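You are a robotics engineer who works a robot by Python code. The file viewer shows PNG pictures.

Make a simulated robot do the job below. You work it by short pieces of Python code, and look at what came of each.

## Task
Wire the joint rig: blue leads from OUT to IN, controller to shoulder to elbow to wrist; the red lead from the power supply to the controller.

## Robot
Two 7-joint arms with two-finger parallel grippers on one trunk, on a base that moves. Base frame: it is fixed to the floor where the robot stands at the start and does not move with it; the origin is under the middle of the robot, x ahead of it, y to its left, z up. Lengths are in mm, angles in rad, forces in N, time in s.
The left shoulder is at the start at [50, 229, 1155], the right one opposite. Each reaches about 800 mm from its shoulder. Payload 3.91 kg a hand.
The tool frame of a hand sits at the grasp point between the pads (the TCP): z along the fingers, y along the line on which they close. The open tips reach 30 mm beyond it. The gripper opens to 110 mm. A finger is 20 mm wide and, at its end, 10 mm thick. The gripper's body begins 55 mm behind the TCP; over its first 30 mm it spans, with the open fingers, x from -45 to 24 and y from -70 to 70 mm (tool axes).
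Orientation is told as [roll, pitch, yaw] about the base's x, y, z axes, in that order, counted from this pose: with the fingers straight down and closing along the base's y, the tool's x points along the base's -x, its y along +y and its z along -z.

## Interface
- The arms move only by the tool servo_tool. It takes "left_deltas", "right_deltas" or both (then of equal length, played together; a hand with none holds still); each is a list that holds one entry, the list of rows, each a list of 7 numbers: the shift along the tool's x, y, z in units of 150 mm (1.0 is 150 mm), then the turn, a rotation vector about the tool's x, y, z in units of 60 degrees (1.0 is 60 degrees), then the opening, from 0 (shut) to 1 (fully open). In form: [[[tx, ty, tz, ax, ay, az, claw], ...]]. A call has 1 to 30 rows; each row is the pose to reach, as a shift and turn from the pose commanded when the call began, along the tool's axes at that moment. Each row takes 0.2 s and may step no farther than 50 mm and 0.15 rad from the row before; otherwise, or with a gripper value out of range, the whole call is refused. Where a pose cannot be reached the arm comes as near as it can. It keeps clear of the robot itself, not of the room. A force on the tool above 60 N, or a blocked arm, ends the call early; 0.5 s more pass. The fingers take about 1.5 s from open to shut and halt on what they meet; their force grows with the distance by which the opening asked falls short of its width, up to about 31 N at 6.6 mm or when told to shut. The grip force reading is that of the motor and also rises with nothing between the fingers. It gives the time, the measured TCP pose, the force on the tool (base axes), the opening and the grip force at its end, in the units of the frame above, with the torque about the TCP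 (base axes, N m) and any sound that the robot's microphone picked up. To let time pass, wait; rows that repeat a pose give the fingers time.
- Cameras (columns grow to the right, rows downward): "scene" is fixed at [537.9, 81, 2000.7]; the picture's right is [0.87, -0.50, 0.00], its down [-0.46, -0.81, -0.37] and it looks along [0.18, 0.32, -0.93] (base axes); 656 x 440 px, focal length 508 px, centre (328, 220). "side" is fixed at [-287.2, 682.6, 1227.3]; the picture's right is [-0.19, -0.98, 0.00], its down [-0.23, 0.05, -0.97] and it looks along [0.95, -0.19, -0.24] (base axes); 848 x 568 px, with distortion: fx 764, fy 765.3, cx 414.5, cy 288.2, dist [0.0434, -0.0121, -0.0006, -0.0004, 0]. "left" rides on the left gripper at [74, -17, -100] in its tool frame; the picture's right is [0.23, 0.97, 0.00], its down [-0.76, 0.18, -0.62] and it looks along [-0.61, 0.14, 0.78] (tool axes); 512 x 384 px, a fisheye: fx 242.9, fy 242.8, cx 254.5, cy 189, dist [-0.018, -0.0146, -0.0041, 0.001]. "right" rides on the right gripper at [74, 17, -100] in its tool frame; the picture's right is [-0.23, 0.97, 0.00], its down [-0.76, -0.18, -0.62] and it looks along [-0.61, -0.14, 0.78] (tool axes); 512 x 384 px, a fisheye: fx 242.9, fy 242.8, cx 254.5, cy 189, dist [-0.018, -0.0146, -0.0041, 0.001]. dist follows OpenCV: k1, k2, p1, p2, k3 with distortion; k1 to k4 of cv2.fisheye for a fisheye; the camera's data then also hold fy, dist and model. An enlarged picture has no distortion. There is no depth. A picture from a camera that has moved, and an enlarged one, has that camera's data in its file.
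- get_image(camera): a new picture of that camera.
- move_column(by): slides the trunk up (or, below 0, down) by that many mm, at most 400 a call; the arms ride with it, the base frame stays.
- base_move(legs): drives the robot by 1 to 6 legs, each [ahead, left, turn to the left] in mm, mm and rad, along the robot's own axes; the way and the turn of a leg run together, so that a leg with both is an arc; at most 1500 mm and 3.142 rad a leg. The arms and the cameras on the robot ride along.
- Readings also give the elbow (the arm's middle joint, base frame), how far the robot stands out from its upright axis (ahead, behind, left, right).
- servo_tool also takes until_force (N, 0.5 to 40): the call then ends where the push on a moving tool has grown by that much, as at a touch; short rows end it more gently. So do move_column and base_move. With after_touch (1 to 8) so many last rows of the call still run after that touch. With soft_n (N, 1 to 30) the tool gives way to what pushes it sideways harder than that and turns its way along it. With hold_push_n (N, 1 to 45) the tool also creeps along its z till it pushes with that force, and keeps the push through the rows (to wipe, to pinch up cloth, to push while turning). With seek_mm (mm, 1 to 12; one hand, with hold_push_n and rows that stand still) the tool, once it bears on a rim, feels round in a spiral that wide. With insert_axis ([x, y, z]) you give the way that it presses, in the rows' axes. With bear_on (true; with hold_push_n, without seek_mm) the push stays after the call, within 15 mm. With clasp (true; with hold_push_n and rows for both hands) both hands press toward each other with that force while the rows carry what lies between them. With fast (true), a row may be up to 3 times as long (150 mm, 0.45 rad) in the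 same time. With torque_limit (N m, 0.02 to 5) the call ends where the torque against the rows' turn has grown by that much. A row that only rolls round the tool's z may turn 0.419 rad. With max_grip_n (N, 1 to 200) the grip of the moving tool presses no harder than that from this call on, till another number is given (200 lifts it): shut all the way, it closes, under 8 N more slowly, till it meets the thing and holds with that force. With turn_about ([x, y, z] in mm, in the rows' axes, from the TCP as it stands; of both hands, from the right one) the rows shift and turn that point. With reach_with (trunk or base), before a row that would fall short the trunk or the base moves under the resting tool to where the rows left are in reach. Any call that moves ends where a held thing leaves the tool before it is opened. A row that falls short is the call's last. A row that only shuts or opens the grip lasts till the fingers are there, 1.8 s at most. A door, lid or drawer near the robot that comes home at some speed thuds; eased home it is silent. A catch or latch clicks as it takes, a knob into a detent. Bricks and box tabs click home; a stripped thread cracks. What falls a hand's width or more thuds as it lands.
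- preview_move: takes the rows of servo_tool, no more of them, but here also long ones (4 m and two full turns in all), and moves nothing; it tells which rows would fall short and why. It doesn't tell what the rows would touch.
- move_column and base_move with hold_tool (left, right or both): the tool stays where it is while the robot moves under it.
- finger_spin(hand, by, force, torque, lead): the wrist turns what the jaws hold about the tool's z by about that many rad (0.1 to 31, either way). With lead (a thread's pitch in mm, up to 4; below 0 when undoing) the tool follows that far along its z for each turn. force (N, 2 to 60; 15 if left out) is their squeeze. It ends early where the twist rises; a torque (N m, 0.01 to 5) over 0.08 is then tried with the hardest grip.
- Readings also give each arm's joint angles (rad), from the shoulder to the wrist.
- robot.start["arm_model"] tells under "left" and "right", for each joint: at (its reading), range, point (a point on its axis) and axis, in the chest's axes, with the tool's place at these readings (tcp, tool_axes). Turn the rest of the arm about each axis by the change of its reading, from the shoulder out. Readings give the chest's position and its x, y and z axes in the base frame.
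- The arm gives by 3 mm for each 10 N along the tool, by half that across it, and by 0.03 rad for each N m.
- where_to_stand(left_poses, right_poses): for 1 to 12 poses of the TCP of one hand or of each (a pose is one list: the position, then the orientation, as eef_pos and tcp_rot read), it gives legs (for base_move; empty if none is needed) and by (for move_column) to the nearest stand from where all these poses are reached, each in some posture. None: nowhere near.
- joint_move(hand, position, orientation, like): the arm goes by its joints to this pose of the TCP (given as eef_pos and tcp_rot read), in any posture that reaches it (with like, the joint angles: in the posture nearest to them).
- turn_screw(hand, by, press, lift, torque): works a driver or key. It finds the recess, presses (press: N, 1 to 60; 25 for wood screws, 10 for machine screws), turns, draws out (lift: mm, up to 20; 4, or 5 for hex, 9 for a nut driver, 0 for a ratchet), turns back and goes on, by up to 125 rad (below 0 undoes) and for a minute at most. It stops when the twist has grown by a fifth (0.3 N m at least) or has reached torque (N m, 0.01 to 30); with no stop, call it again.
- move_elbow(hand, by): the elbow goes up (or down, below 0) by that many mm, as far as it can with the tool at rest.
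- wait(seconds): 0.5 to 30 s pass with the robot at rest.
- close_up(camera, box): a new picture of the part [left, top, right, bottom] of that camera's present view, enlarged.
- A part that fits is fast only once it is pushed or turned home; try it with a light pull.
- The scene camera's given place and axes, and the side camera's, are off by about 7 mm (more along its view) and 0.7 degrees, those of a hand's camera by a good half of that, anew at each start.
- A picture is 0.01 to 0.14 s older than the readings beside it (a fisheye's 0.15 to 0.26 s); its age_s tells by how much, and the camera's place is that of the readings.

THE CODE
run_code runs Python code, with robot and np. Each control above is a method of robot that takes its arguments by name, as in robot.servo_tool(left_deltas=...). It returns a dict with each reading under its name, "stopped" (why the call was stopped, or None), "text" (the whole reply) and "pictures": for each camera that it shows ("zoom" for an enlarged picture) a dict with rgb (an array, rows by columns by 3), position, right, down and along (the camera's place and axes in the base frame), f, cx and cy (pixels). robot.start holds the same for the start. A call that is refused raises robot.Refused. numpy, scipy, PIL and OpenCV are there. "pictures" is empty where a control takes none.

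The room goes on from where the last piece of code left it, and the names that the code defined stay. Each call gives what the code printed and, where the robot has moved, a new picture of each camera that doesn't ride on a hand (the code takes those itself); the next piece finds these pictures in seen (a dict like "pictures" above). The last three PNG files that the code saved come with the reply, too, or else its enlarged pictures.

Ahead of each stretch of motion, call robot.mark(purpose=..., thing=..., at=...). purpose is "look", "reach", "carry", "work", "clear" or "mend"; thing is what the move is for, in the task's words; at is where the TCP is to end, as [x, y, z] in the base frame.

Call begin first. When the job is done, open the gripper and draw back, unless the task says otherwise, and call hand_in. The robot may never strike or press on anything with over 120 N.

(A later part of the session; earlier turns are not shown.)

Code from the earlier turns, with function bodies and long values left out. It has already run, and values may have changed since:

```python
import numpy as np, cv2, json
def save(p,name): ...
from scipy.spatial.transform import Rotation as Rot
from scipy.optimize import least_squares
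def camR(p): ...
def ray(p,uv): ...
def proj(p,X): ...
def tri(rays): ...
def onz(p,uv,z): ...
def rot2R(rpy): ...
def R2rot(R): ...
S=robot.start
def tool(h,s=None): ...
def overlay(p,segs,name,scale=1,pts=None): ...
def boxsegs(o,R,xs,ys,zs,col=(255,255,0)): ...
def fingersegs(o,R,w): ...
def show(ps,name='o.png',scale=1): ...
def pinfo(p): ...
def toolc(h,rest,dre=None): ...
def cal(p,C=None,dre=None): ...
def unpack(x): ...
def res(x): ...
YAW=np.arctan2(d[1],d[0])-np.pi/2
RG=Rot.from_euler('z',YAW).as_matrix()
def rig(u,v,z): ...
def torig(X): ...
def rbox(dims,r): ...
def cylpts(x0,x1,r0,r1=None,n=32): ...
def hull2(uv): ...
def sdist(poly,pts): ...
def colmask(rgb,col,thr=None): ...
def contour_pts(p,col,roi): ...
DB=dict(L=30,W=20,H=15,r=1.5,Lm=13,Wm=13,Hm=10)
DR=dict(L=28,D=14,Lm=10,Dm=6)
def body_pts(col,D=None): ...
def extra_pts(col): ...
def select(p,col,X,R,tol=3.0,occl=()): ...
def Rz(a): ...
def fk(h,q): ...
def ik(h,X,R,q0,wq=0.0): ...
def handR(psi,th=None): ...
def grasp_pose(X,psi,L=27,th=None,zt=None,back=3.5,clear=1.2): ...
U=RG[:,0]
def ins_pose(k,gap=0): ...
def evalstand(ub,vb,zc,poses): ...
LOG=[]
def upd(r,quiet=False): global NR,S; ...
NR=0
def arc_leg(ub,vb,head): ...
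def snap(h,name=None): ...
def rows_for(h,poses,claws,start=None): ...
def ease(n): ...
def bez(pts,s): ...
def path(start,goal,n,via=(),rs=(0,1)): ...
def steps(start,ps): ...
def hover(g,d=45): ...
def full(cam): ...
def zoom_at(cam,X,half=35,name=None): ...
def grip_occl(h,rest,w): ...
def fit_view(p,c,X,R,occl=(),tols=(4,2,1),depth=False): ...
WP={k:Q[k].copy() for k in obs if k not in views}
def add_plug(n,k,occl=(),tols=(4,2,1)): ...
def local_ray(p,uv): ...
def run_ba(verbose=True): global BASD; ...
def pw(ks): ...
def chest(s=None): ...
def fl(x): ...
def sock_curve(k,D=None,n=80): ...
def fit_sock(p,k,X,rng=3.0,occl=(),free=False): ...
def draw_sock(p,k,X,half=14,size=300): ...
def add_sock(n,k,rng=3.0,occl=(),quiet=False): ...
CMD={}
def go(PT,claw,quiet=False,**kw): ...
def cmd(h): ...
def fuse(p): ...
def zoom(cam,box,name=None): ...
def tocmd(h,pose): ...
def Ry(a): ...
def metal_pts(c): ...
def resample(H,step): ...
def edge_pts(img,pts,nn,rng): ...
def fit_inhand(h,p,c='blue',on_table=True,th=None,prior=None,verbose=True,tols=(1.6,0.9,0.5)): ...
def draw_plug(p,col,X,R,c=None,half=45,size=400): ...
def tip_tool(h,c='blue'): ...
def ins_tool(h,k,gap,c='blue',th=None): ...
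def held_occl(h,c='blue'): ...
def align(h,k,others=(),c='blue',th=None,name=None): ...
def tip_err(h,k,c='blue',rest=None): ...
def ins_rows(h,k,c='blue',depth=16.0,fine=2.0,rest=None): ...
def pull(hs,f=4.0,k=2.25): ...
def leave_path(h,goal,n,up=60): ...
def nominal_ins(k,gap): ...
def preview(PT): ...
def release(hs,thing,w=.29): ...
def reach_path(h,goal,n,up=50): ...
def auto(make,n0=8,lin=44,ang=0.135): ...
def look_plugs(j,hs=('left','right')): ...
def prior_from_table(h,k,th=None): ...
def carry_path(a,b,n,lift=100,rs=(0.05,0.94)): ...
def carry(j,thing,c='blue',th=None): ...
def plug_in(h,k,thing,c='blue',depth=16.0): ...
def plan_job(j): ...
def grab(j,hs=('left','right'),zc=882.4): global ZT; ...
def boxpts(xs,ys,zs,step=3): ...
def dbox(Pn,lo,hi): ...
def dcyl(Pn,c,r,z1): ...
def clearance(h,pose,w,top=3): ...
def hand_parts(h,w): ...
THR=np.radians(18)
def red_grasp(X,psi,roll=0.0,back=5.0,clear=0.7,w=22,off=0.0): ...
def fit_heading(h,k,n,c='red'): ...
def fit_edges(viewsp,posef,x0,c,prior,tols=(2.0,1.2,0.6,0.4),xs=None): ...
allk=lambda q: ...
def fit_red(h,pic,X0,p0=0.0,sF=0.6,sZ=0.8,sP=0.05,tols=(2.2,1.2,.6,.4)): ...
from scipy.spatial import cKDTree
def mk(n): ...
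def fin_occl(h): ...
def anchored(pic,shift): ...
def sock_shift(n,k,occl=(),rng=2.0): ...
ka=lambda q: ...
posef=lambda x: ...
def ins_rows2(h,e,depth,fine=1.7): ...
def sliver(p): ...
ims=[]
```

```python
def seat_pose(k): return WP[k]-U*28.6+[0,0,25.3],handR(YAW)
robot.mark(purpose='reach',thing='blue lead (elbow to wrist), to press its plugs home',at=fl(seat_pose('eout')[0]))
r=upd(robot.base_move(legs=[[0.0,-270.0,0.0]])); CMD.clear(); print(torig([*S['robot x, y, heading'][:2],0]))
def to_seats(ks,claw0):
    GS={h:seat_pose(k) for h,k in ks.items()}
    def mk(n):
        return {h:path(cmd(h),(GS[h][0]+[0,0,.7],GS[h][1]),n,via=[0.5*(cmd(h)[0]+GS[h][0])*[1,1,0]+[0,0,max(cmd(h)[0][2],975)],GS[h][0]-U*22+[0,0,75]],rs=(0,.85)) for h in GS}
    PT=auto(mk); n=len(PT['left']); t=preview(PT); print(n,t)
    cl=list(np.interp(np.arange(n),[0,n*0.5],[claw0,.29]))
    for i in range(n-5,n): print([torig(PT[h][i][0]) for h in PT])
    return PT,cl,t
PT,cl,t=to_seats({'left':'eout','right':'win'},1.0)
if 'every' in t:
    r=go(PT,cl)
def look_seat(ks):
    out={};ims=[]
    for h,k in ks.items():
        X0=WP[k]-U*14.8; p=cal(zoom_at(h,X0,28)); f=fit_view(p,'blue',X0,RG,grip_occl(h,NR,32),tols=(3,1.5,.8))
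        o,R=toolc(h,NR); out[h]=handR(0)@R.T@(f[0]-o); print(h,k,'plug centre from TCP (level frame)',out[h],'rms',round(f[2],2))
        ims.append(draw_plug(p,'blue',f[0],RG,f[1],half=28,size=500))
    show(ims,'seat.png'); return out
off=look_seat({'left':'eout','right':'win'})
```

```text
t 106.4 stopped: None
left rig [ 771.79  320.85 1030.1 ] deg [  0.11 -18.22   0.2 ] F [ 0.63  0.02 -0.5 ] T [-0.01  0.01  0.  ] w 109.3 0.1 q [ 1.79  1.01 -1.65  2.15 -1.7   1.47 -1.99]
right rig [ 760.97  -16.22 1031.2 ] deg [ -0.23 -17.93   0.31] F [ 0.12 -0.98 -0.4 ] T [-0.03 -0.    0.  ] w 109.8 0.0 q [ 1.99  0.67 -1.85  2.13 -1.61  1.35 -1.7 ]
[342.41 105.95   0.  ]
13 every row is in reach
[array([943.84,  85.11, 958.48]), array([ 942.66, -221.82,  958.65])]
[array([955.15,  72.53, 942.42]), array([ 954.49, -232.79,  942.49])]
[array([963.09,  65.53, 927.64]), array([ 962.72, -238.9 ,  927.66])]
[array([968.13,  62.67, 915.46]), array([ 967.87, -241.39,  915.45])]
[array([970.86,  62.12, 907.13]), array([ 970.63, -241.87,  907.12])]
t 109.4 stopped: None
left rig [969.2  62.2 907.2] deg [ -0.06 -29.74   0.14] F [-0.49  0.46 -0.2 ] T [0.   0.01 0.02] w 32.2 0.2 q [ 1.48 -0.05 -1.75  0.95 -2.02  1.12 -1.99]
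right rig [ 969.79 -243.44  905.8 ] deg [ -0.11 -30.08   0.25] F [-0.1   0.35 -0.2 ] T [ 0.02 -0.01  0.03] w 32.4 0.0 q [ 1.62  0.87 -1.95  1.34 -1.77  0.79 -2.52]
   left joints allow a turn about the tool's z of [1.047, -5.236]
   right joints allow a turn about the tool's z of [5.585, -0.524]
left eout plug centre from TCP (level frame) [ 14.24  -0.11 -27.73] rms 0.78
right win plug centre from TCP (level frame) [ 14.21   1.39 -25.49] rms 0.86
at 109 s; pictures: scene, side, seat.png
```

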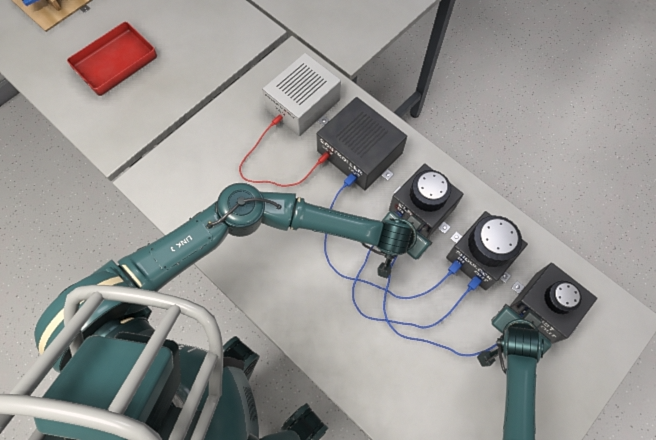

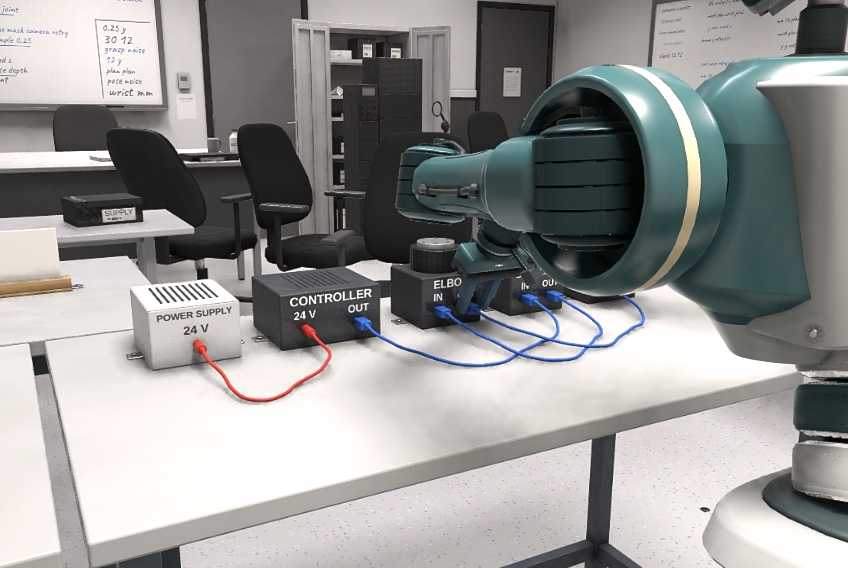

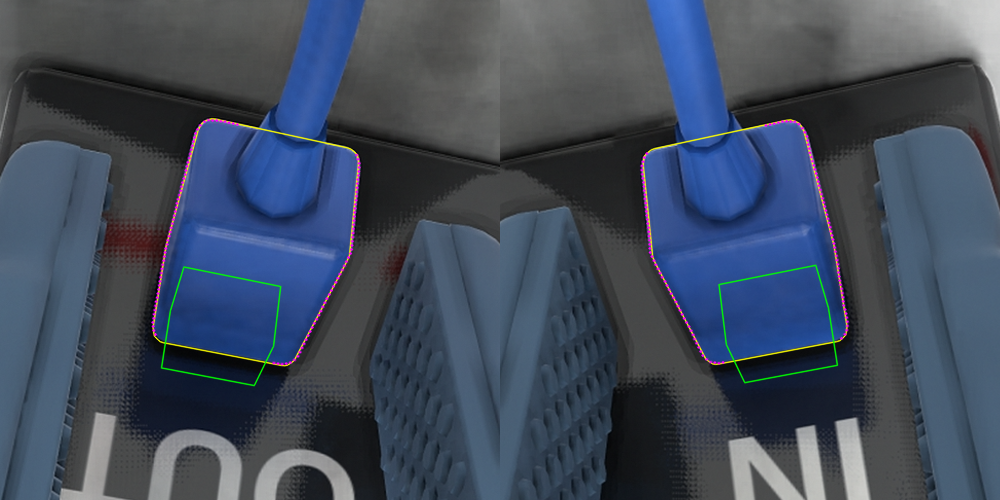

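```python
def press_home(ks,off,thing,push=9.5):
    PT={}
    for h in ks:
        o,R=cmd(h); g=o+RG@np.array([0,off[h][1],off[h][2]+23.8]); PT[h]=[(g,R)]*3
    robot.mark(purpose='work',thing=thing,at=fl(PT['left'][0][0]+U*2))
    go(PT,[.25,0,0],quiet=True); u0={h:torig(tool(h)[0]) for h in ks}; print('gripped',{h:(u0[h],S[h+'_grip_width'],torig(S[h+'_wrist_force'])) for h in ks})
    before=[zoom_at(h,WP[k]-U*12,26) for h,k in ks.items()]
    r=go({h:[(cmd(h)[0]+U*d,cmd(h)[1]) for d in (push*.3,push*.55,push*.8,push,push)] for h in ks},0,until_force=20)
    print({h:torig(tool(h)[0])-u0[h] for h in ks}); return before
before=press_home({'left':'eout','right':'win'},off,'blue lead: press home in elbow OUT and wrist IN')
show(before+[zoom_at(h,WP[k]-U*12,26) for h,k in(('left','eout'),('right','win'))],'seat.png')
```

```text
gripped {'left': (array([970.06,  63.3 , 903.4 ]), 17.1, array([-0.6 ,  1.12,  0.1 ])), 'right': (array([ 970.05, -241.22,  905.2 ]), 17.0, array([ 1.36, -2.4 ,  2.5 ]))}
t 112.0 stopped: None
left rig [970.56  62.2  902.6 ] deg [  0.11 -29.05   0.02] F [-16.53   5.12   1.4 ] T [0.07 0.31 0.09] w 17.1 30.6 q [ 1.47 -0.07 -1.75  0.89 -2.    1.11 -2.03]
right rig [ 972.45 -240.9   906.8 ] deg [ -0.29 -29.22   0.14] F [-17.17  -1.48   3.5 ] T [-0.05  0.18 -0.07] w 17.0 31.4 q [ 1.61  0.84 -1.94  1.3  -1.75  0.8  -2.54]
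   left joints allow a turn about the tool's z of [0.873, -5.236]
   right joints allow a turn about the tool's z of [5.585, -0.349]
{'left': array([ 0.5 , -1.09, -0.8 ]), 'right': array([2.4 , 0.32, 1.6 ])}
at 112 s; pictures: scene, side
```

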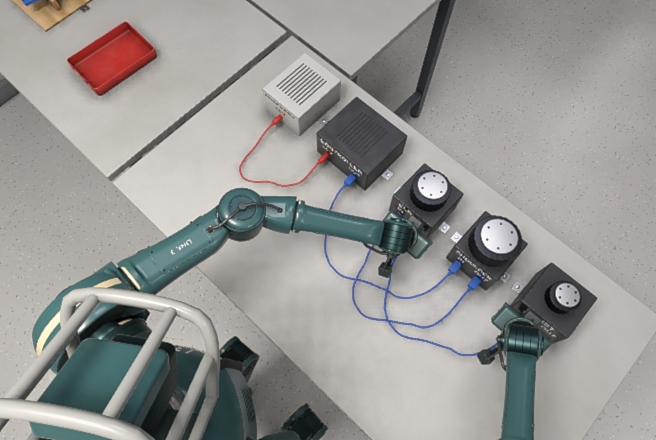

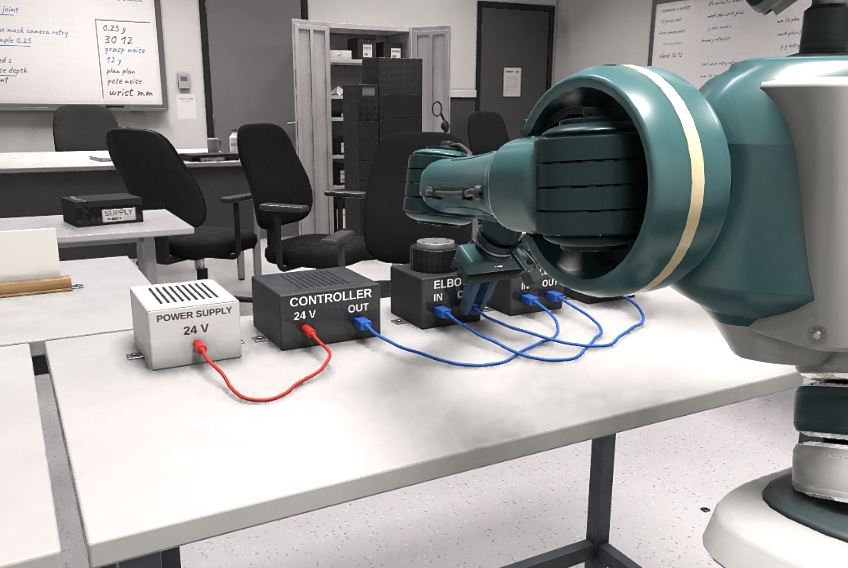

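```python
def same_view(a,b):
    M=np.array([[a['f']/b['f'],0,a['cx']-b['cx']*a['f']/b['f']],[0,a['f']/b['f'],a['cy']-b['cy']*a['f']/b['f']]]); return cv2.warpAffine(b['rgb'],M,(512,512))
after=[zoom_at(h,WP[k]-U*12,26) for h,k in(('left','eout'),('right','win'))]
show([np.vstack([np.hstack([a['rgb'],same_view(a,b)]) for a,b in zip(before,after)])],'cmp1.png',scale=1.2)
```

```text
at 112 s; pictures: cmp1.png
```

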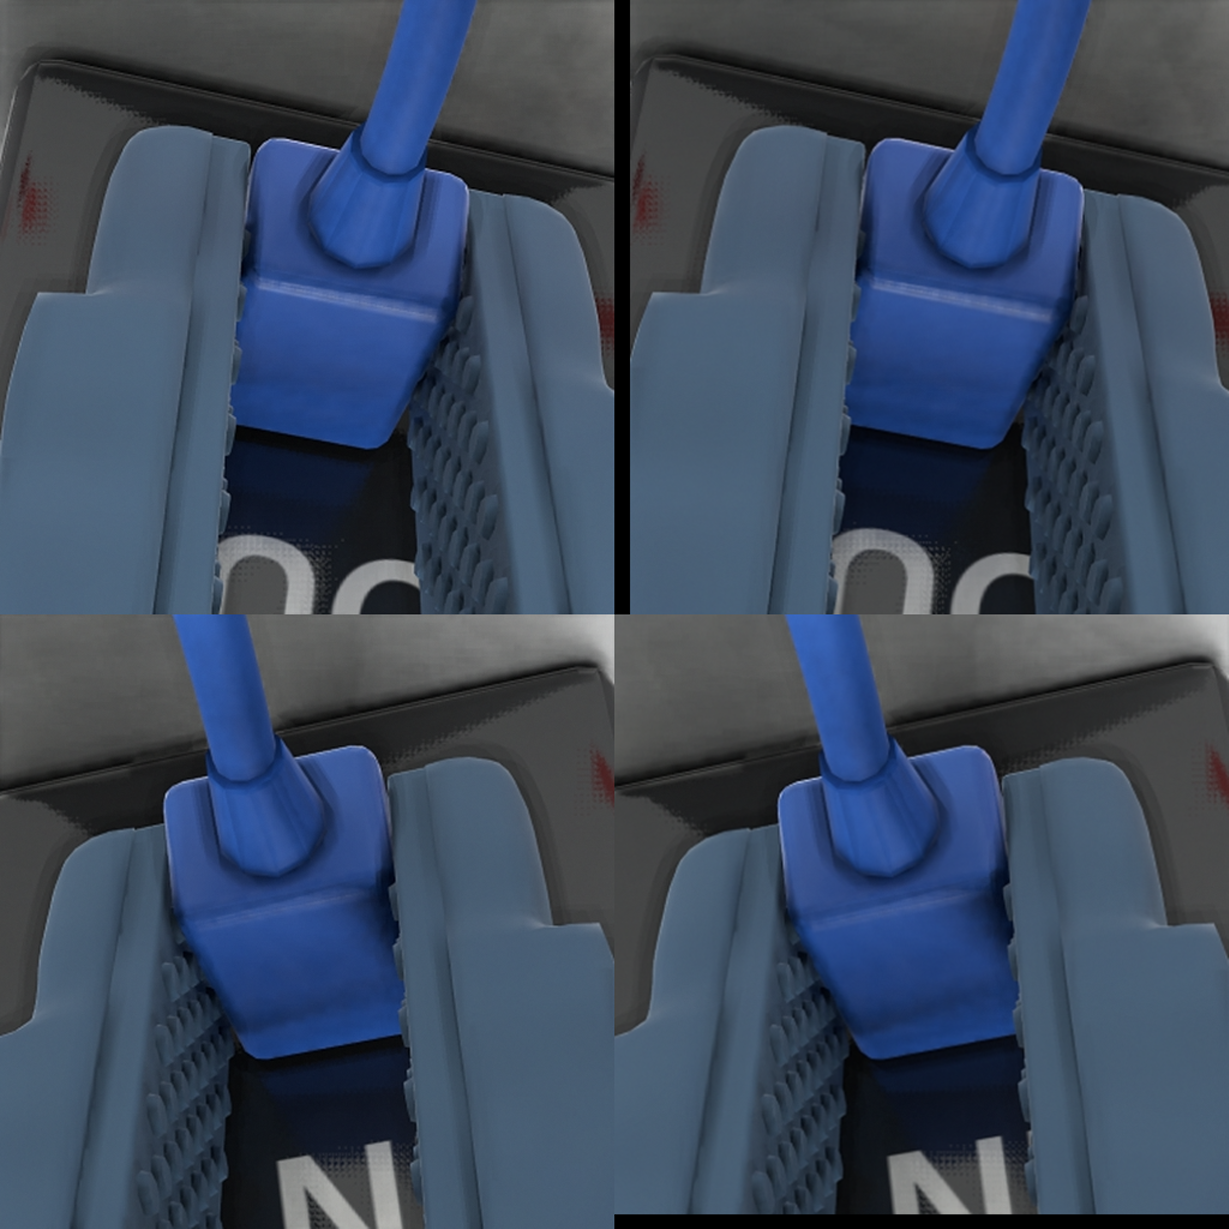

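```python
def unload_release(hs,thing,back=7.8):
    PT={}
    for h in hs:
        o,R=cmd(h); g=o-U*back; d=-R[:,2]*0.6+np.array([0,0,.48])
        PT[h]=[(o-U*back*.6,R),(g,R),(g,R)]+[(g+d*s,R) for s in(6,20,38)]
    robot.mark(purpose='clear',thing=thing,at=fl(PT[hs[0]][-1][0]))
    r=go(PT,[0,0,.29,.29,.29,.29],quiet=True); print(r['stopped'],r.get('heard'))
unload_release(['left','right'],'blue lead (elbow to wrist)')
def hop(ks):
    GS={h:seat_pose(k) for h,k in ks.items()}
    def mk(n): return {h:path(cmd(h),(GS[h][0]-[0,0,1.0],GS[h][1]),n,via=[cmd(h)[0]-U*8+[0,0,22],GS[h][0]-U*24+[0,0,88]]) for h in GS}
    PT=auto(mk,n0=9); t=preview(PT); print(len(PT['left']),t)
    for a,b in zip(PT['left'],PT['right']): print(torig(a[0]),torig(b[0]))
    return PT,t
KS={'left':'ein','right':'sin'}
PT,t=hop(KS)
HP={h:np.concatenate(list(hand_parts(h,32).values())) for h in PT}
pl,pr_=PT['left'][-1],PT['right'][-1]; print('hands apart',cKDTree(pl[0]+HP['left']@pl[1].T).query((pr_[0]+HP['right']@pr_[1].T)[::3])[0].min())
```

```text
None None
9 every row is in reach
[959.72  62.61 945.3 ] [ 959.48 -238.56  947.5 ]
[957.58  65.83 951.91] [ 957.34 -228.26  953.99]
[955.4   73.05 959.25] [ 955.18 -205.2   961.05]
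[954.08  83.85 964.33] [ 953.87 -170.71  965.69]
[954.49  96.06 963.72] [ 954.28 -131.68  964.6 ]
[957.08 106.85 955.22] [956.89 -97.19 955.67]
[961.59 114.07 939.39] [961.4  -74.13 939.55]
[966.82 117.3  920.42] [966.64 -63.83 920.45]
[970.89 117.9  905.41] [970.71 -61.9  905.42]
hands apart 55.8468040773215
at 114 s; pictures: scene, side
```

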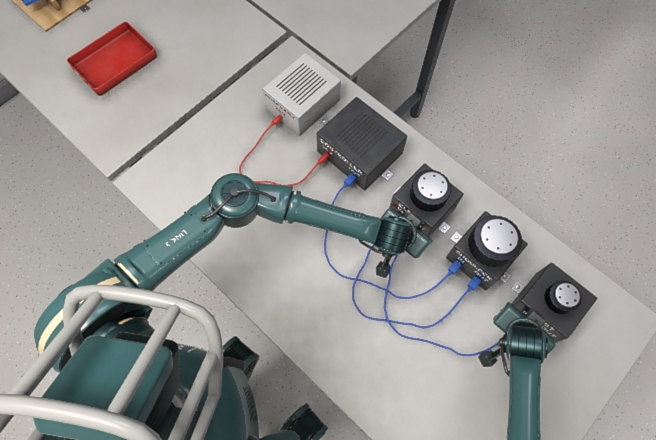

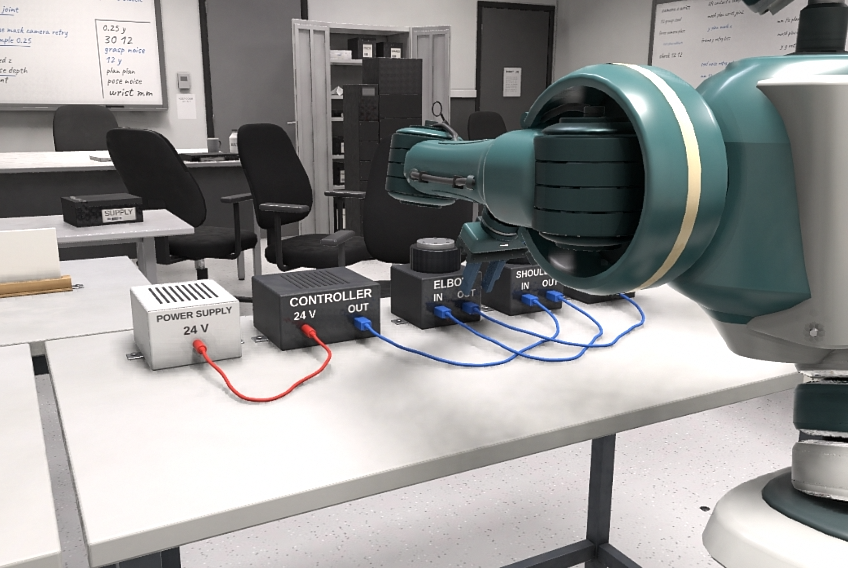

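```python
robot.mark(purpose='reach',thing='blue plugs in elbow IN and shoulder IN, to press them home',at=fl(seat_pose('ein')[0]))
r=go(PT,.29)
off=look_seat(KS)
def gaps(ks,name):
    ims=[]
    for k in ks:
        p=cal(zoom_at('scene',WP[k]-U*12,30)); X0=WP[k]-U*(DB['L']/2+.5); X=X0
        try:
            for tol in(2,1,.6):
                H=hull2(proj(p,X+body_pts('blue')@RG.T)); c=contour_pts(p,'blue',H); mmpx=np.linalg.norm(X-p['position'])/p['f']
                kk=(np.abs(sdist(H,c))<tol/mmpx)&(sdist(hull2(proj(p,X+extra_pts('blue')[0]@RG.T)),c)>.3/mmpx); pts=c[kk]
                s=least_squares(lambda x:sdist(hull2(proj(p,X0+RG@[x[0],x[1],0]+body_pts('blue')@RG.T)),pts),torig(X-X0)[:2],loss='soft_l1'); X=X0+RG@[s.x[0],s.x[1],0]
            print(k,'gap mm',round(.5-s.x[0],2),len(pts))
        except Exception as e: print(k,'hidden')
        uv=proj(p,WP[k]-U*10); ims.append(cv2.warpAffine(p['rgb'],np.array([[2,0,150-2*uv[0]],[0,2,150-2*uv[1]]]),(300,300),flags=cv2.INTER_CUBIC))
    show(ims,name)
gaps(['cout','sout','eout','win'],'gaps1.png')
```

```text
t 116.1 stopped: None
left rig [970.63 117.88 905.1 ] deg [  0.06 -30.08   0.02] F [ 0.37  0.2  -0.2 ] T [-0.01 -0.03 -0.02] w 31.8 0.0 q [ 1.5   0.13 -1.77  1.13 -2.04  1.11 -1.97]
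right rig [970.1  -60.24 906.6 ] deg [  0.06 -29.91  -0.03] F [-0.14  0.57  0.5 ] T [-0.03  0.02 -0.03] w 32.0 0.0 q [ 1.64  0.51 -1.97  1.39 -1.93  0.92 -2.05]
   left joints allow a turn about the tool's z of [1.047, -5.411]
   right joints allow a turn about the tool's z of [5.585, -1.047]
left ein plug centre from TCP (level frame) [ 14.12   0.44 -25.12] rms 1.45
right sin plug centre from TCP (level frame) [ 14.    -0.46 -24.93] rms 1.17
cout gap mm 0.54 113
sout gap mm -0.11 121
eout gap mm -0.24 169
win gap mm -0.19 187
at 116 s; pictures: scene, side, seat.png, gaps1.png
```

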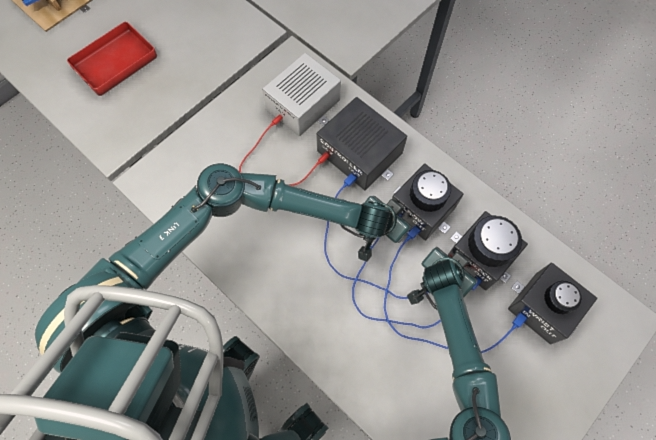

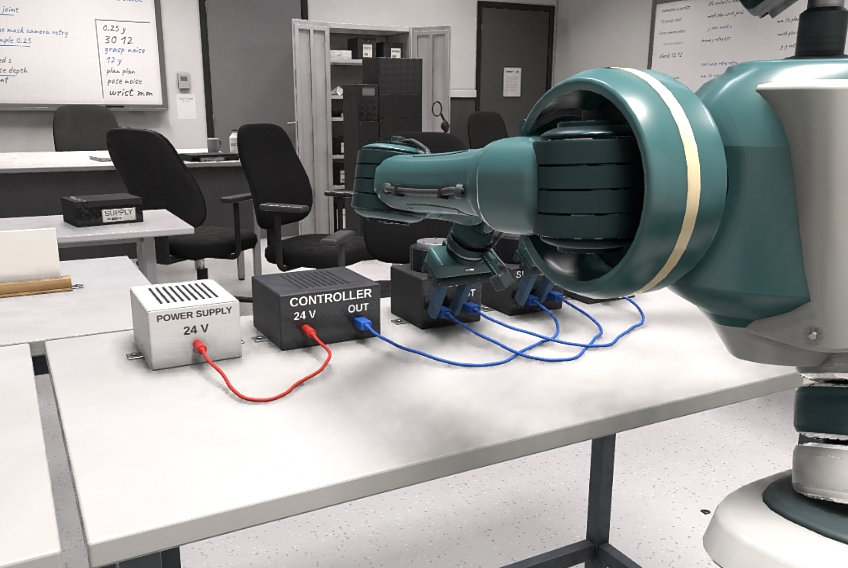

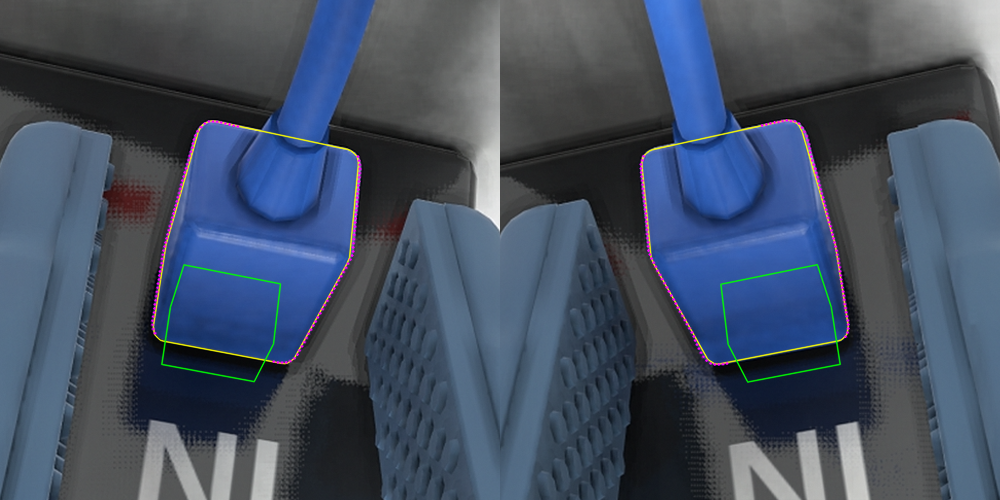

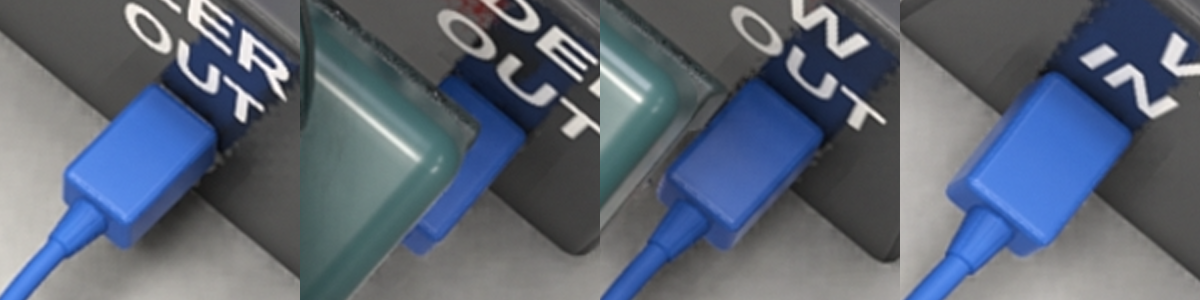

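```python
before=press_home(KS,off,'blue plugs: press home in elbow IN and shoulder IN')
END={'left':(rig(740,330,1040),handR(YAW,THR)),'right':(rig(700,-170,1040),handR(YAW,THR))}
PT={}
for h in END:
    o,R=cmd(h); g=o-U*7.8; d=-R[:,2]*0.6+np.array([0,0,.48])
    first=[(o-U*4.7,R),(g,R),(g,R),(g+d*6,R),(g+d*20,R)]
    rest=[(bez([g+d*20,g+d*120,END[h][0]],s),Rot.from_rotvec(Rot.from_matrix(END[h][1]@R.T).as_rotvec()*s).as_matrix()@R) for s in(.09,.19,.3,.41,.52,.62,.72,.81,.89,.95,.985,1)]
    PT[h]=first+rest; print(steps(cmd(h),PT[h]))
claw=[0,0]+[.29]*5+list(np.linspace(.4,1,8))+[1,1]
t=preview(PT); print(t)
if 'every' in t and not S['stopped']:
    robot.mark(purpose='clear',thing='blue leads',at=fl(END['left'][0]))
    r=go(PT,claw)
    gaps(['cout','sin','sout','ein','eout','win'],'gaps2.png')
    show([zoom('scene',[225,60,585,370])],'final5.png',scale=1.8)
```

```text
gripped {'left': (array([969.79, 118.55, 904.2 ]), 17.2, array([-1.15,  0.35,  0.9 ])), 'right': (array([971.27, -60.49, 905.3 ]), 16.9, array([-1.36, -0.01, -0.2 ]))}
t 118.1 stopped: None
left rig [971.89 119.28 905.1 ] deg [  0.29 -29.11  -0.09] F [-14.24   2.65  -0.1 ] T [0.06 0.25 0.06] w 17.2 31.7 q [ 1.49  0.11 -1.76  1.09 -2.01  1.11 -2.01]
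right rig [973.24 -60.88 905.  ] deg [  0.   -28.99  -0.15] F [-16.7   -2.35   3.5 ] T [-0.06  0.34 -0.07] w 16.9 30.3 q [ 1.63  0.49 -1.96  1.35 -1.9   0.93 -2.09]
   left joints allow a turn about the tool's z of [1.047, -5.411]
   right joints allow a turn about the tool's z of [5.76, -0.873]
{'left': array([2.1 , 0.72, 0.9 ]), 'right': array([ 1.97, -0.39, -0.3 ])}
(np.float64(41.2), 0.023)
(np.float64(37.6), 0.023)
every row is in reach
t 122.2 stopped: None
left rig [ 739.72  329.85 1040.3 ] deg [ -0.   -18.22  -0.09] F [ 0.15  0.48 -0.7 ] T [ 0.02  0.   -0.02] w 109.5 0.1 q [ 1.82  1.09 -1.62  2.27 -1.66  1.51 -1.97]
right rig [ 700.56 -169.17 1038.8 ] deg [  0.17 -18.11   0.02] F [-0.03 -0.1   0.5 ] T [ 0.01  0.01 -0.01] w 110.2 0.0 q [ 2.1   1.33 -1.88  2.4  -1.62  1.46 -2.07]
   left joints allow a turn about the tool's z of [1.047, -4.887]
   right joints allow a turn about the tool's z of [5.061, -0.873]
cout gap mm 0.51 147
sin gap mm 0.15 172
sout gap mm 0.27 175
ein gap mm -0.15 168
eout gap mm -0.14 167
win gap mm -0.19 185
at 122 s; pictures: scene, side, gaps2.png, final5.png
```

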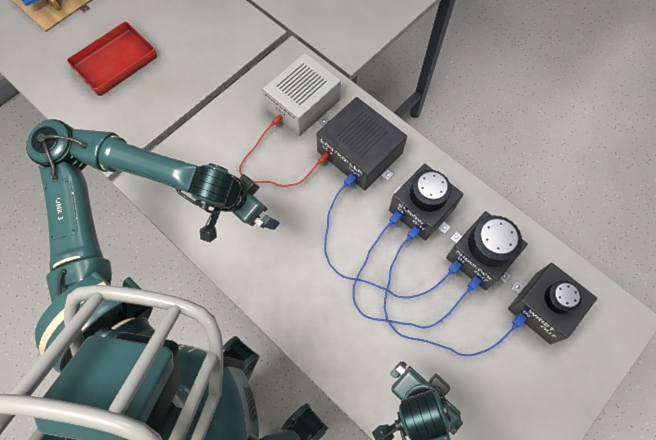

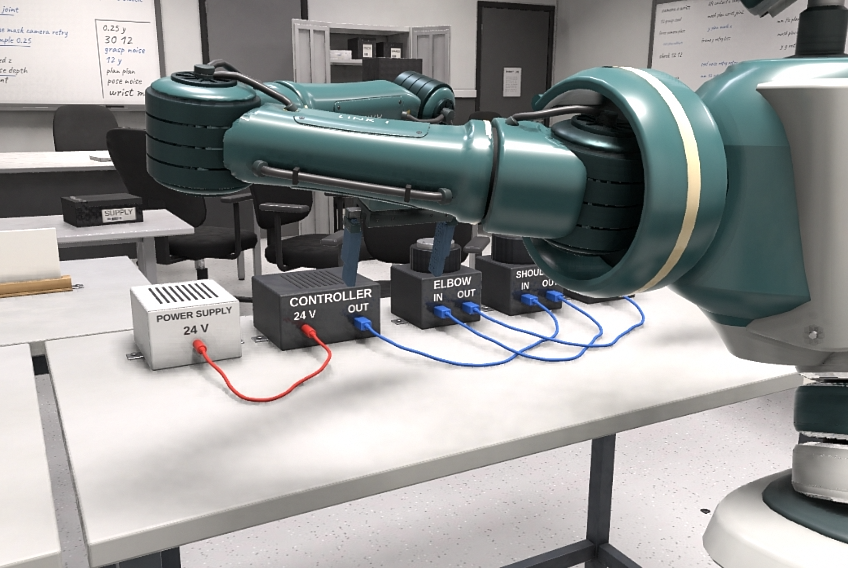

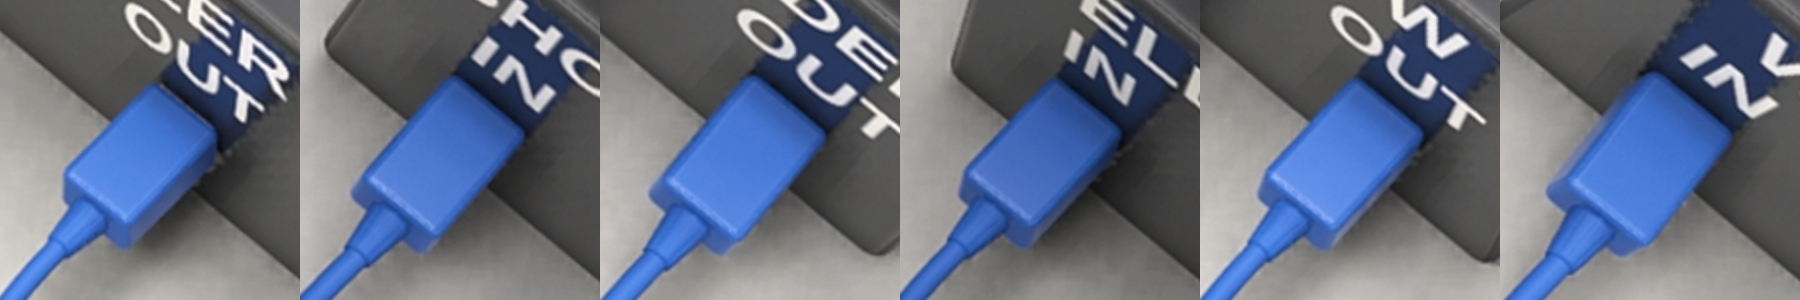

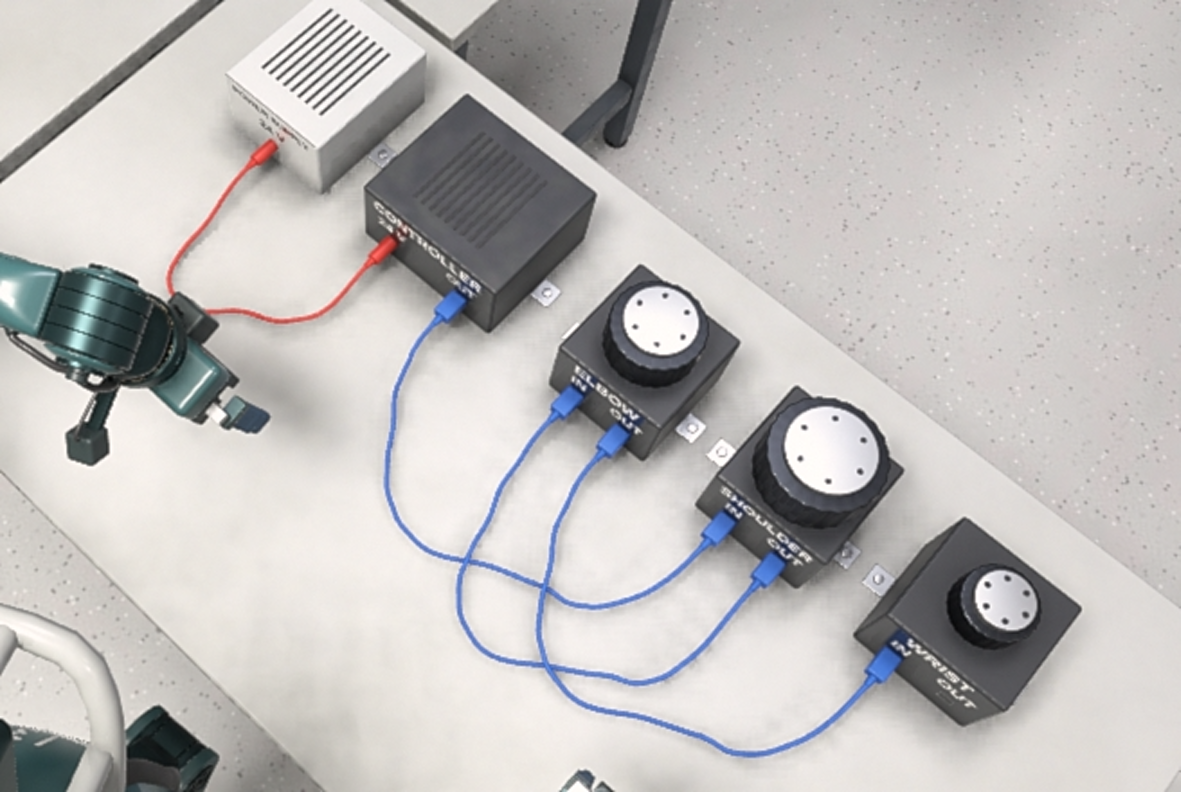

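Request:
hand_in()

```text
Handed in.
```

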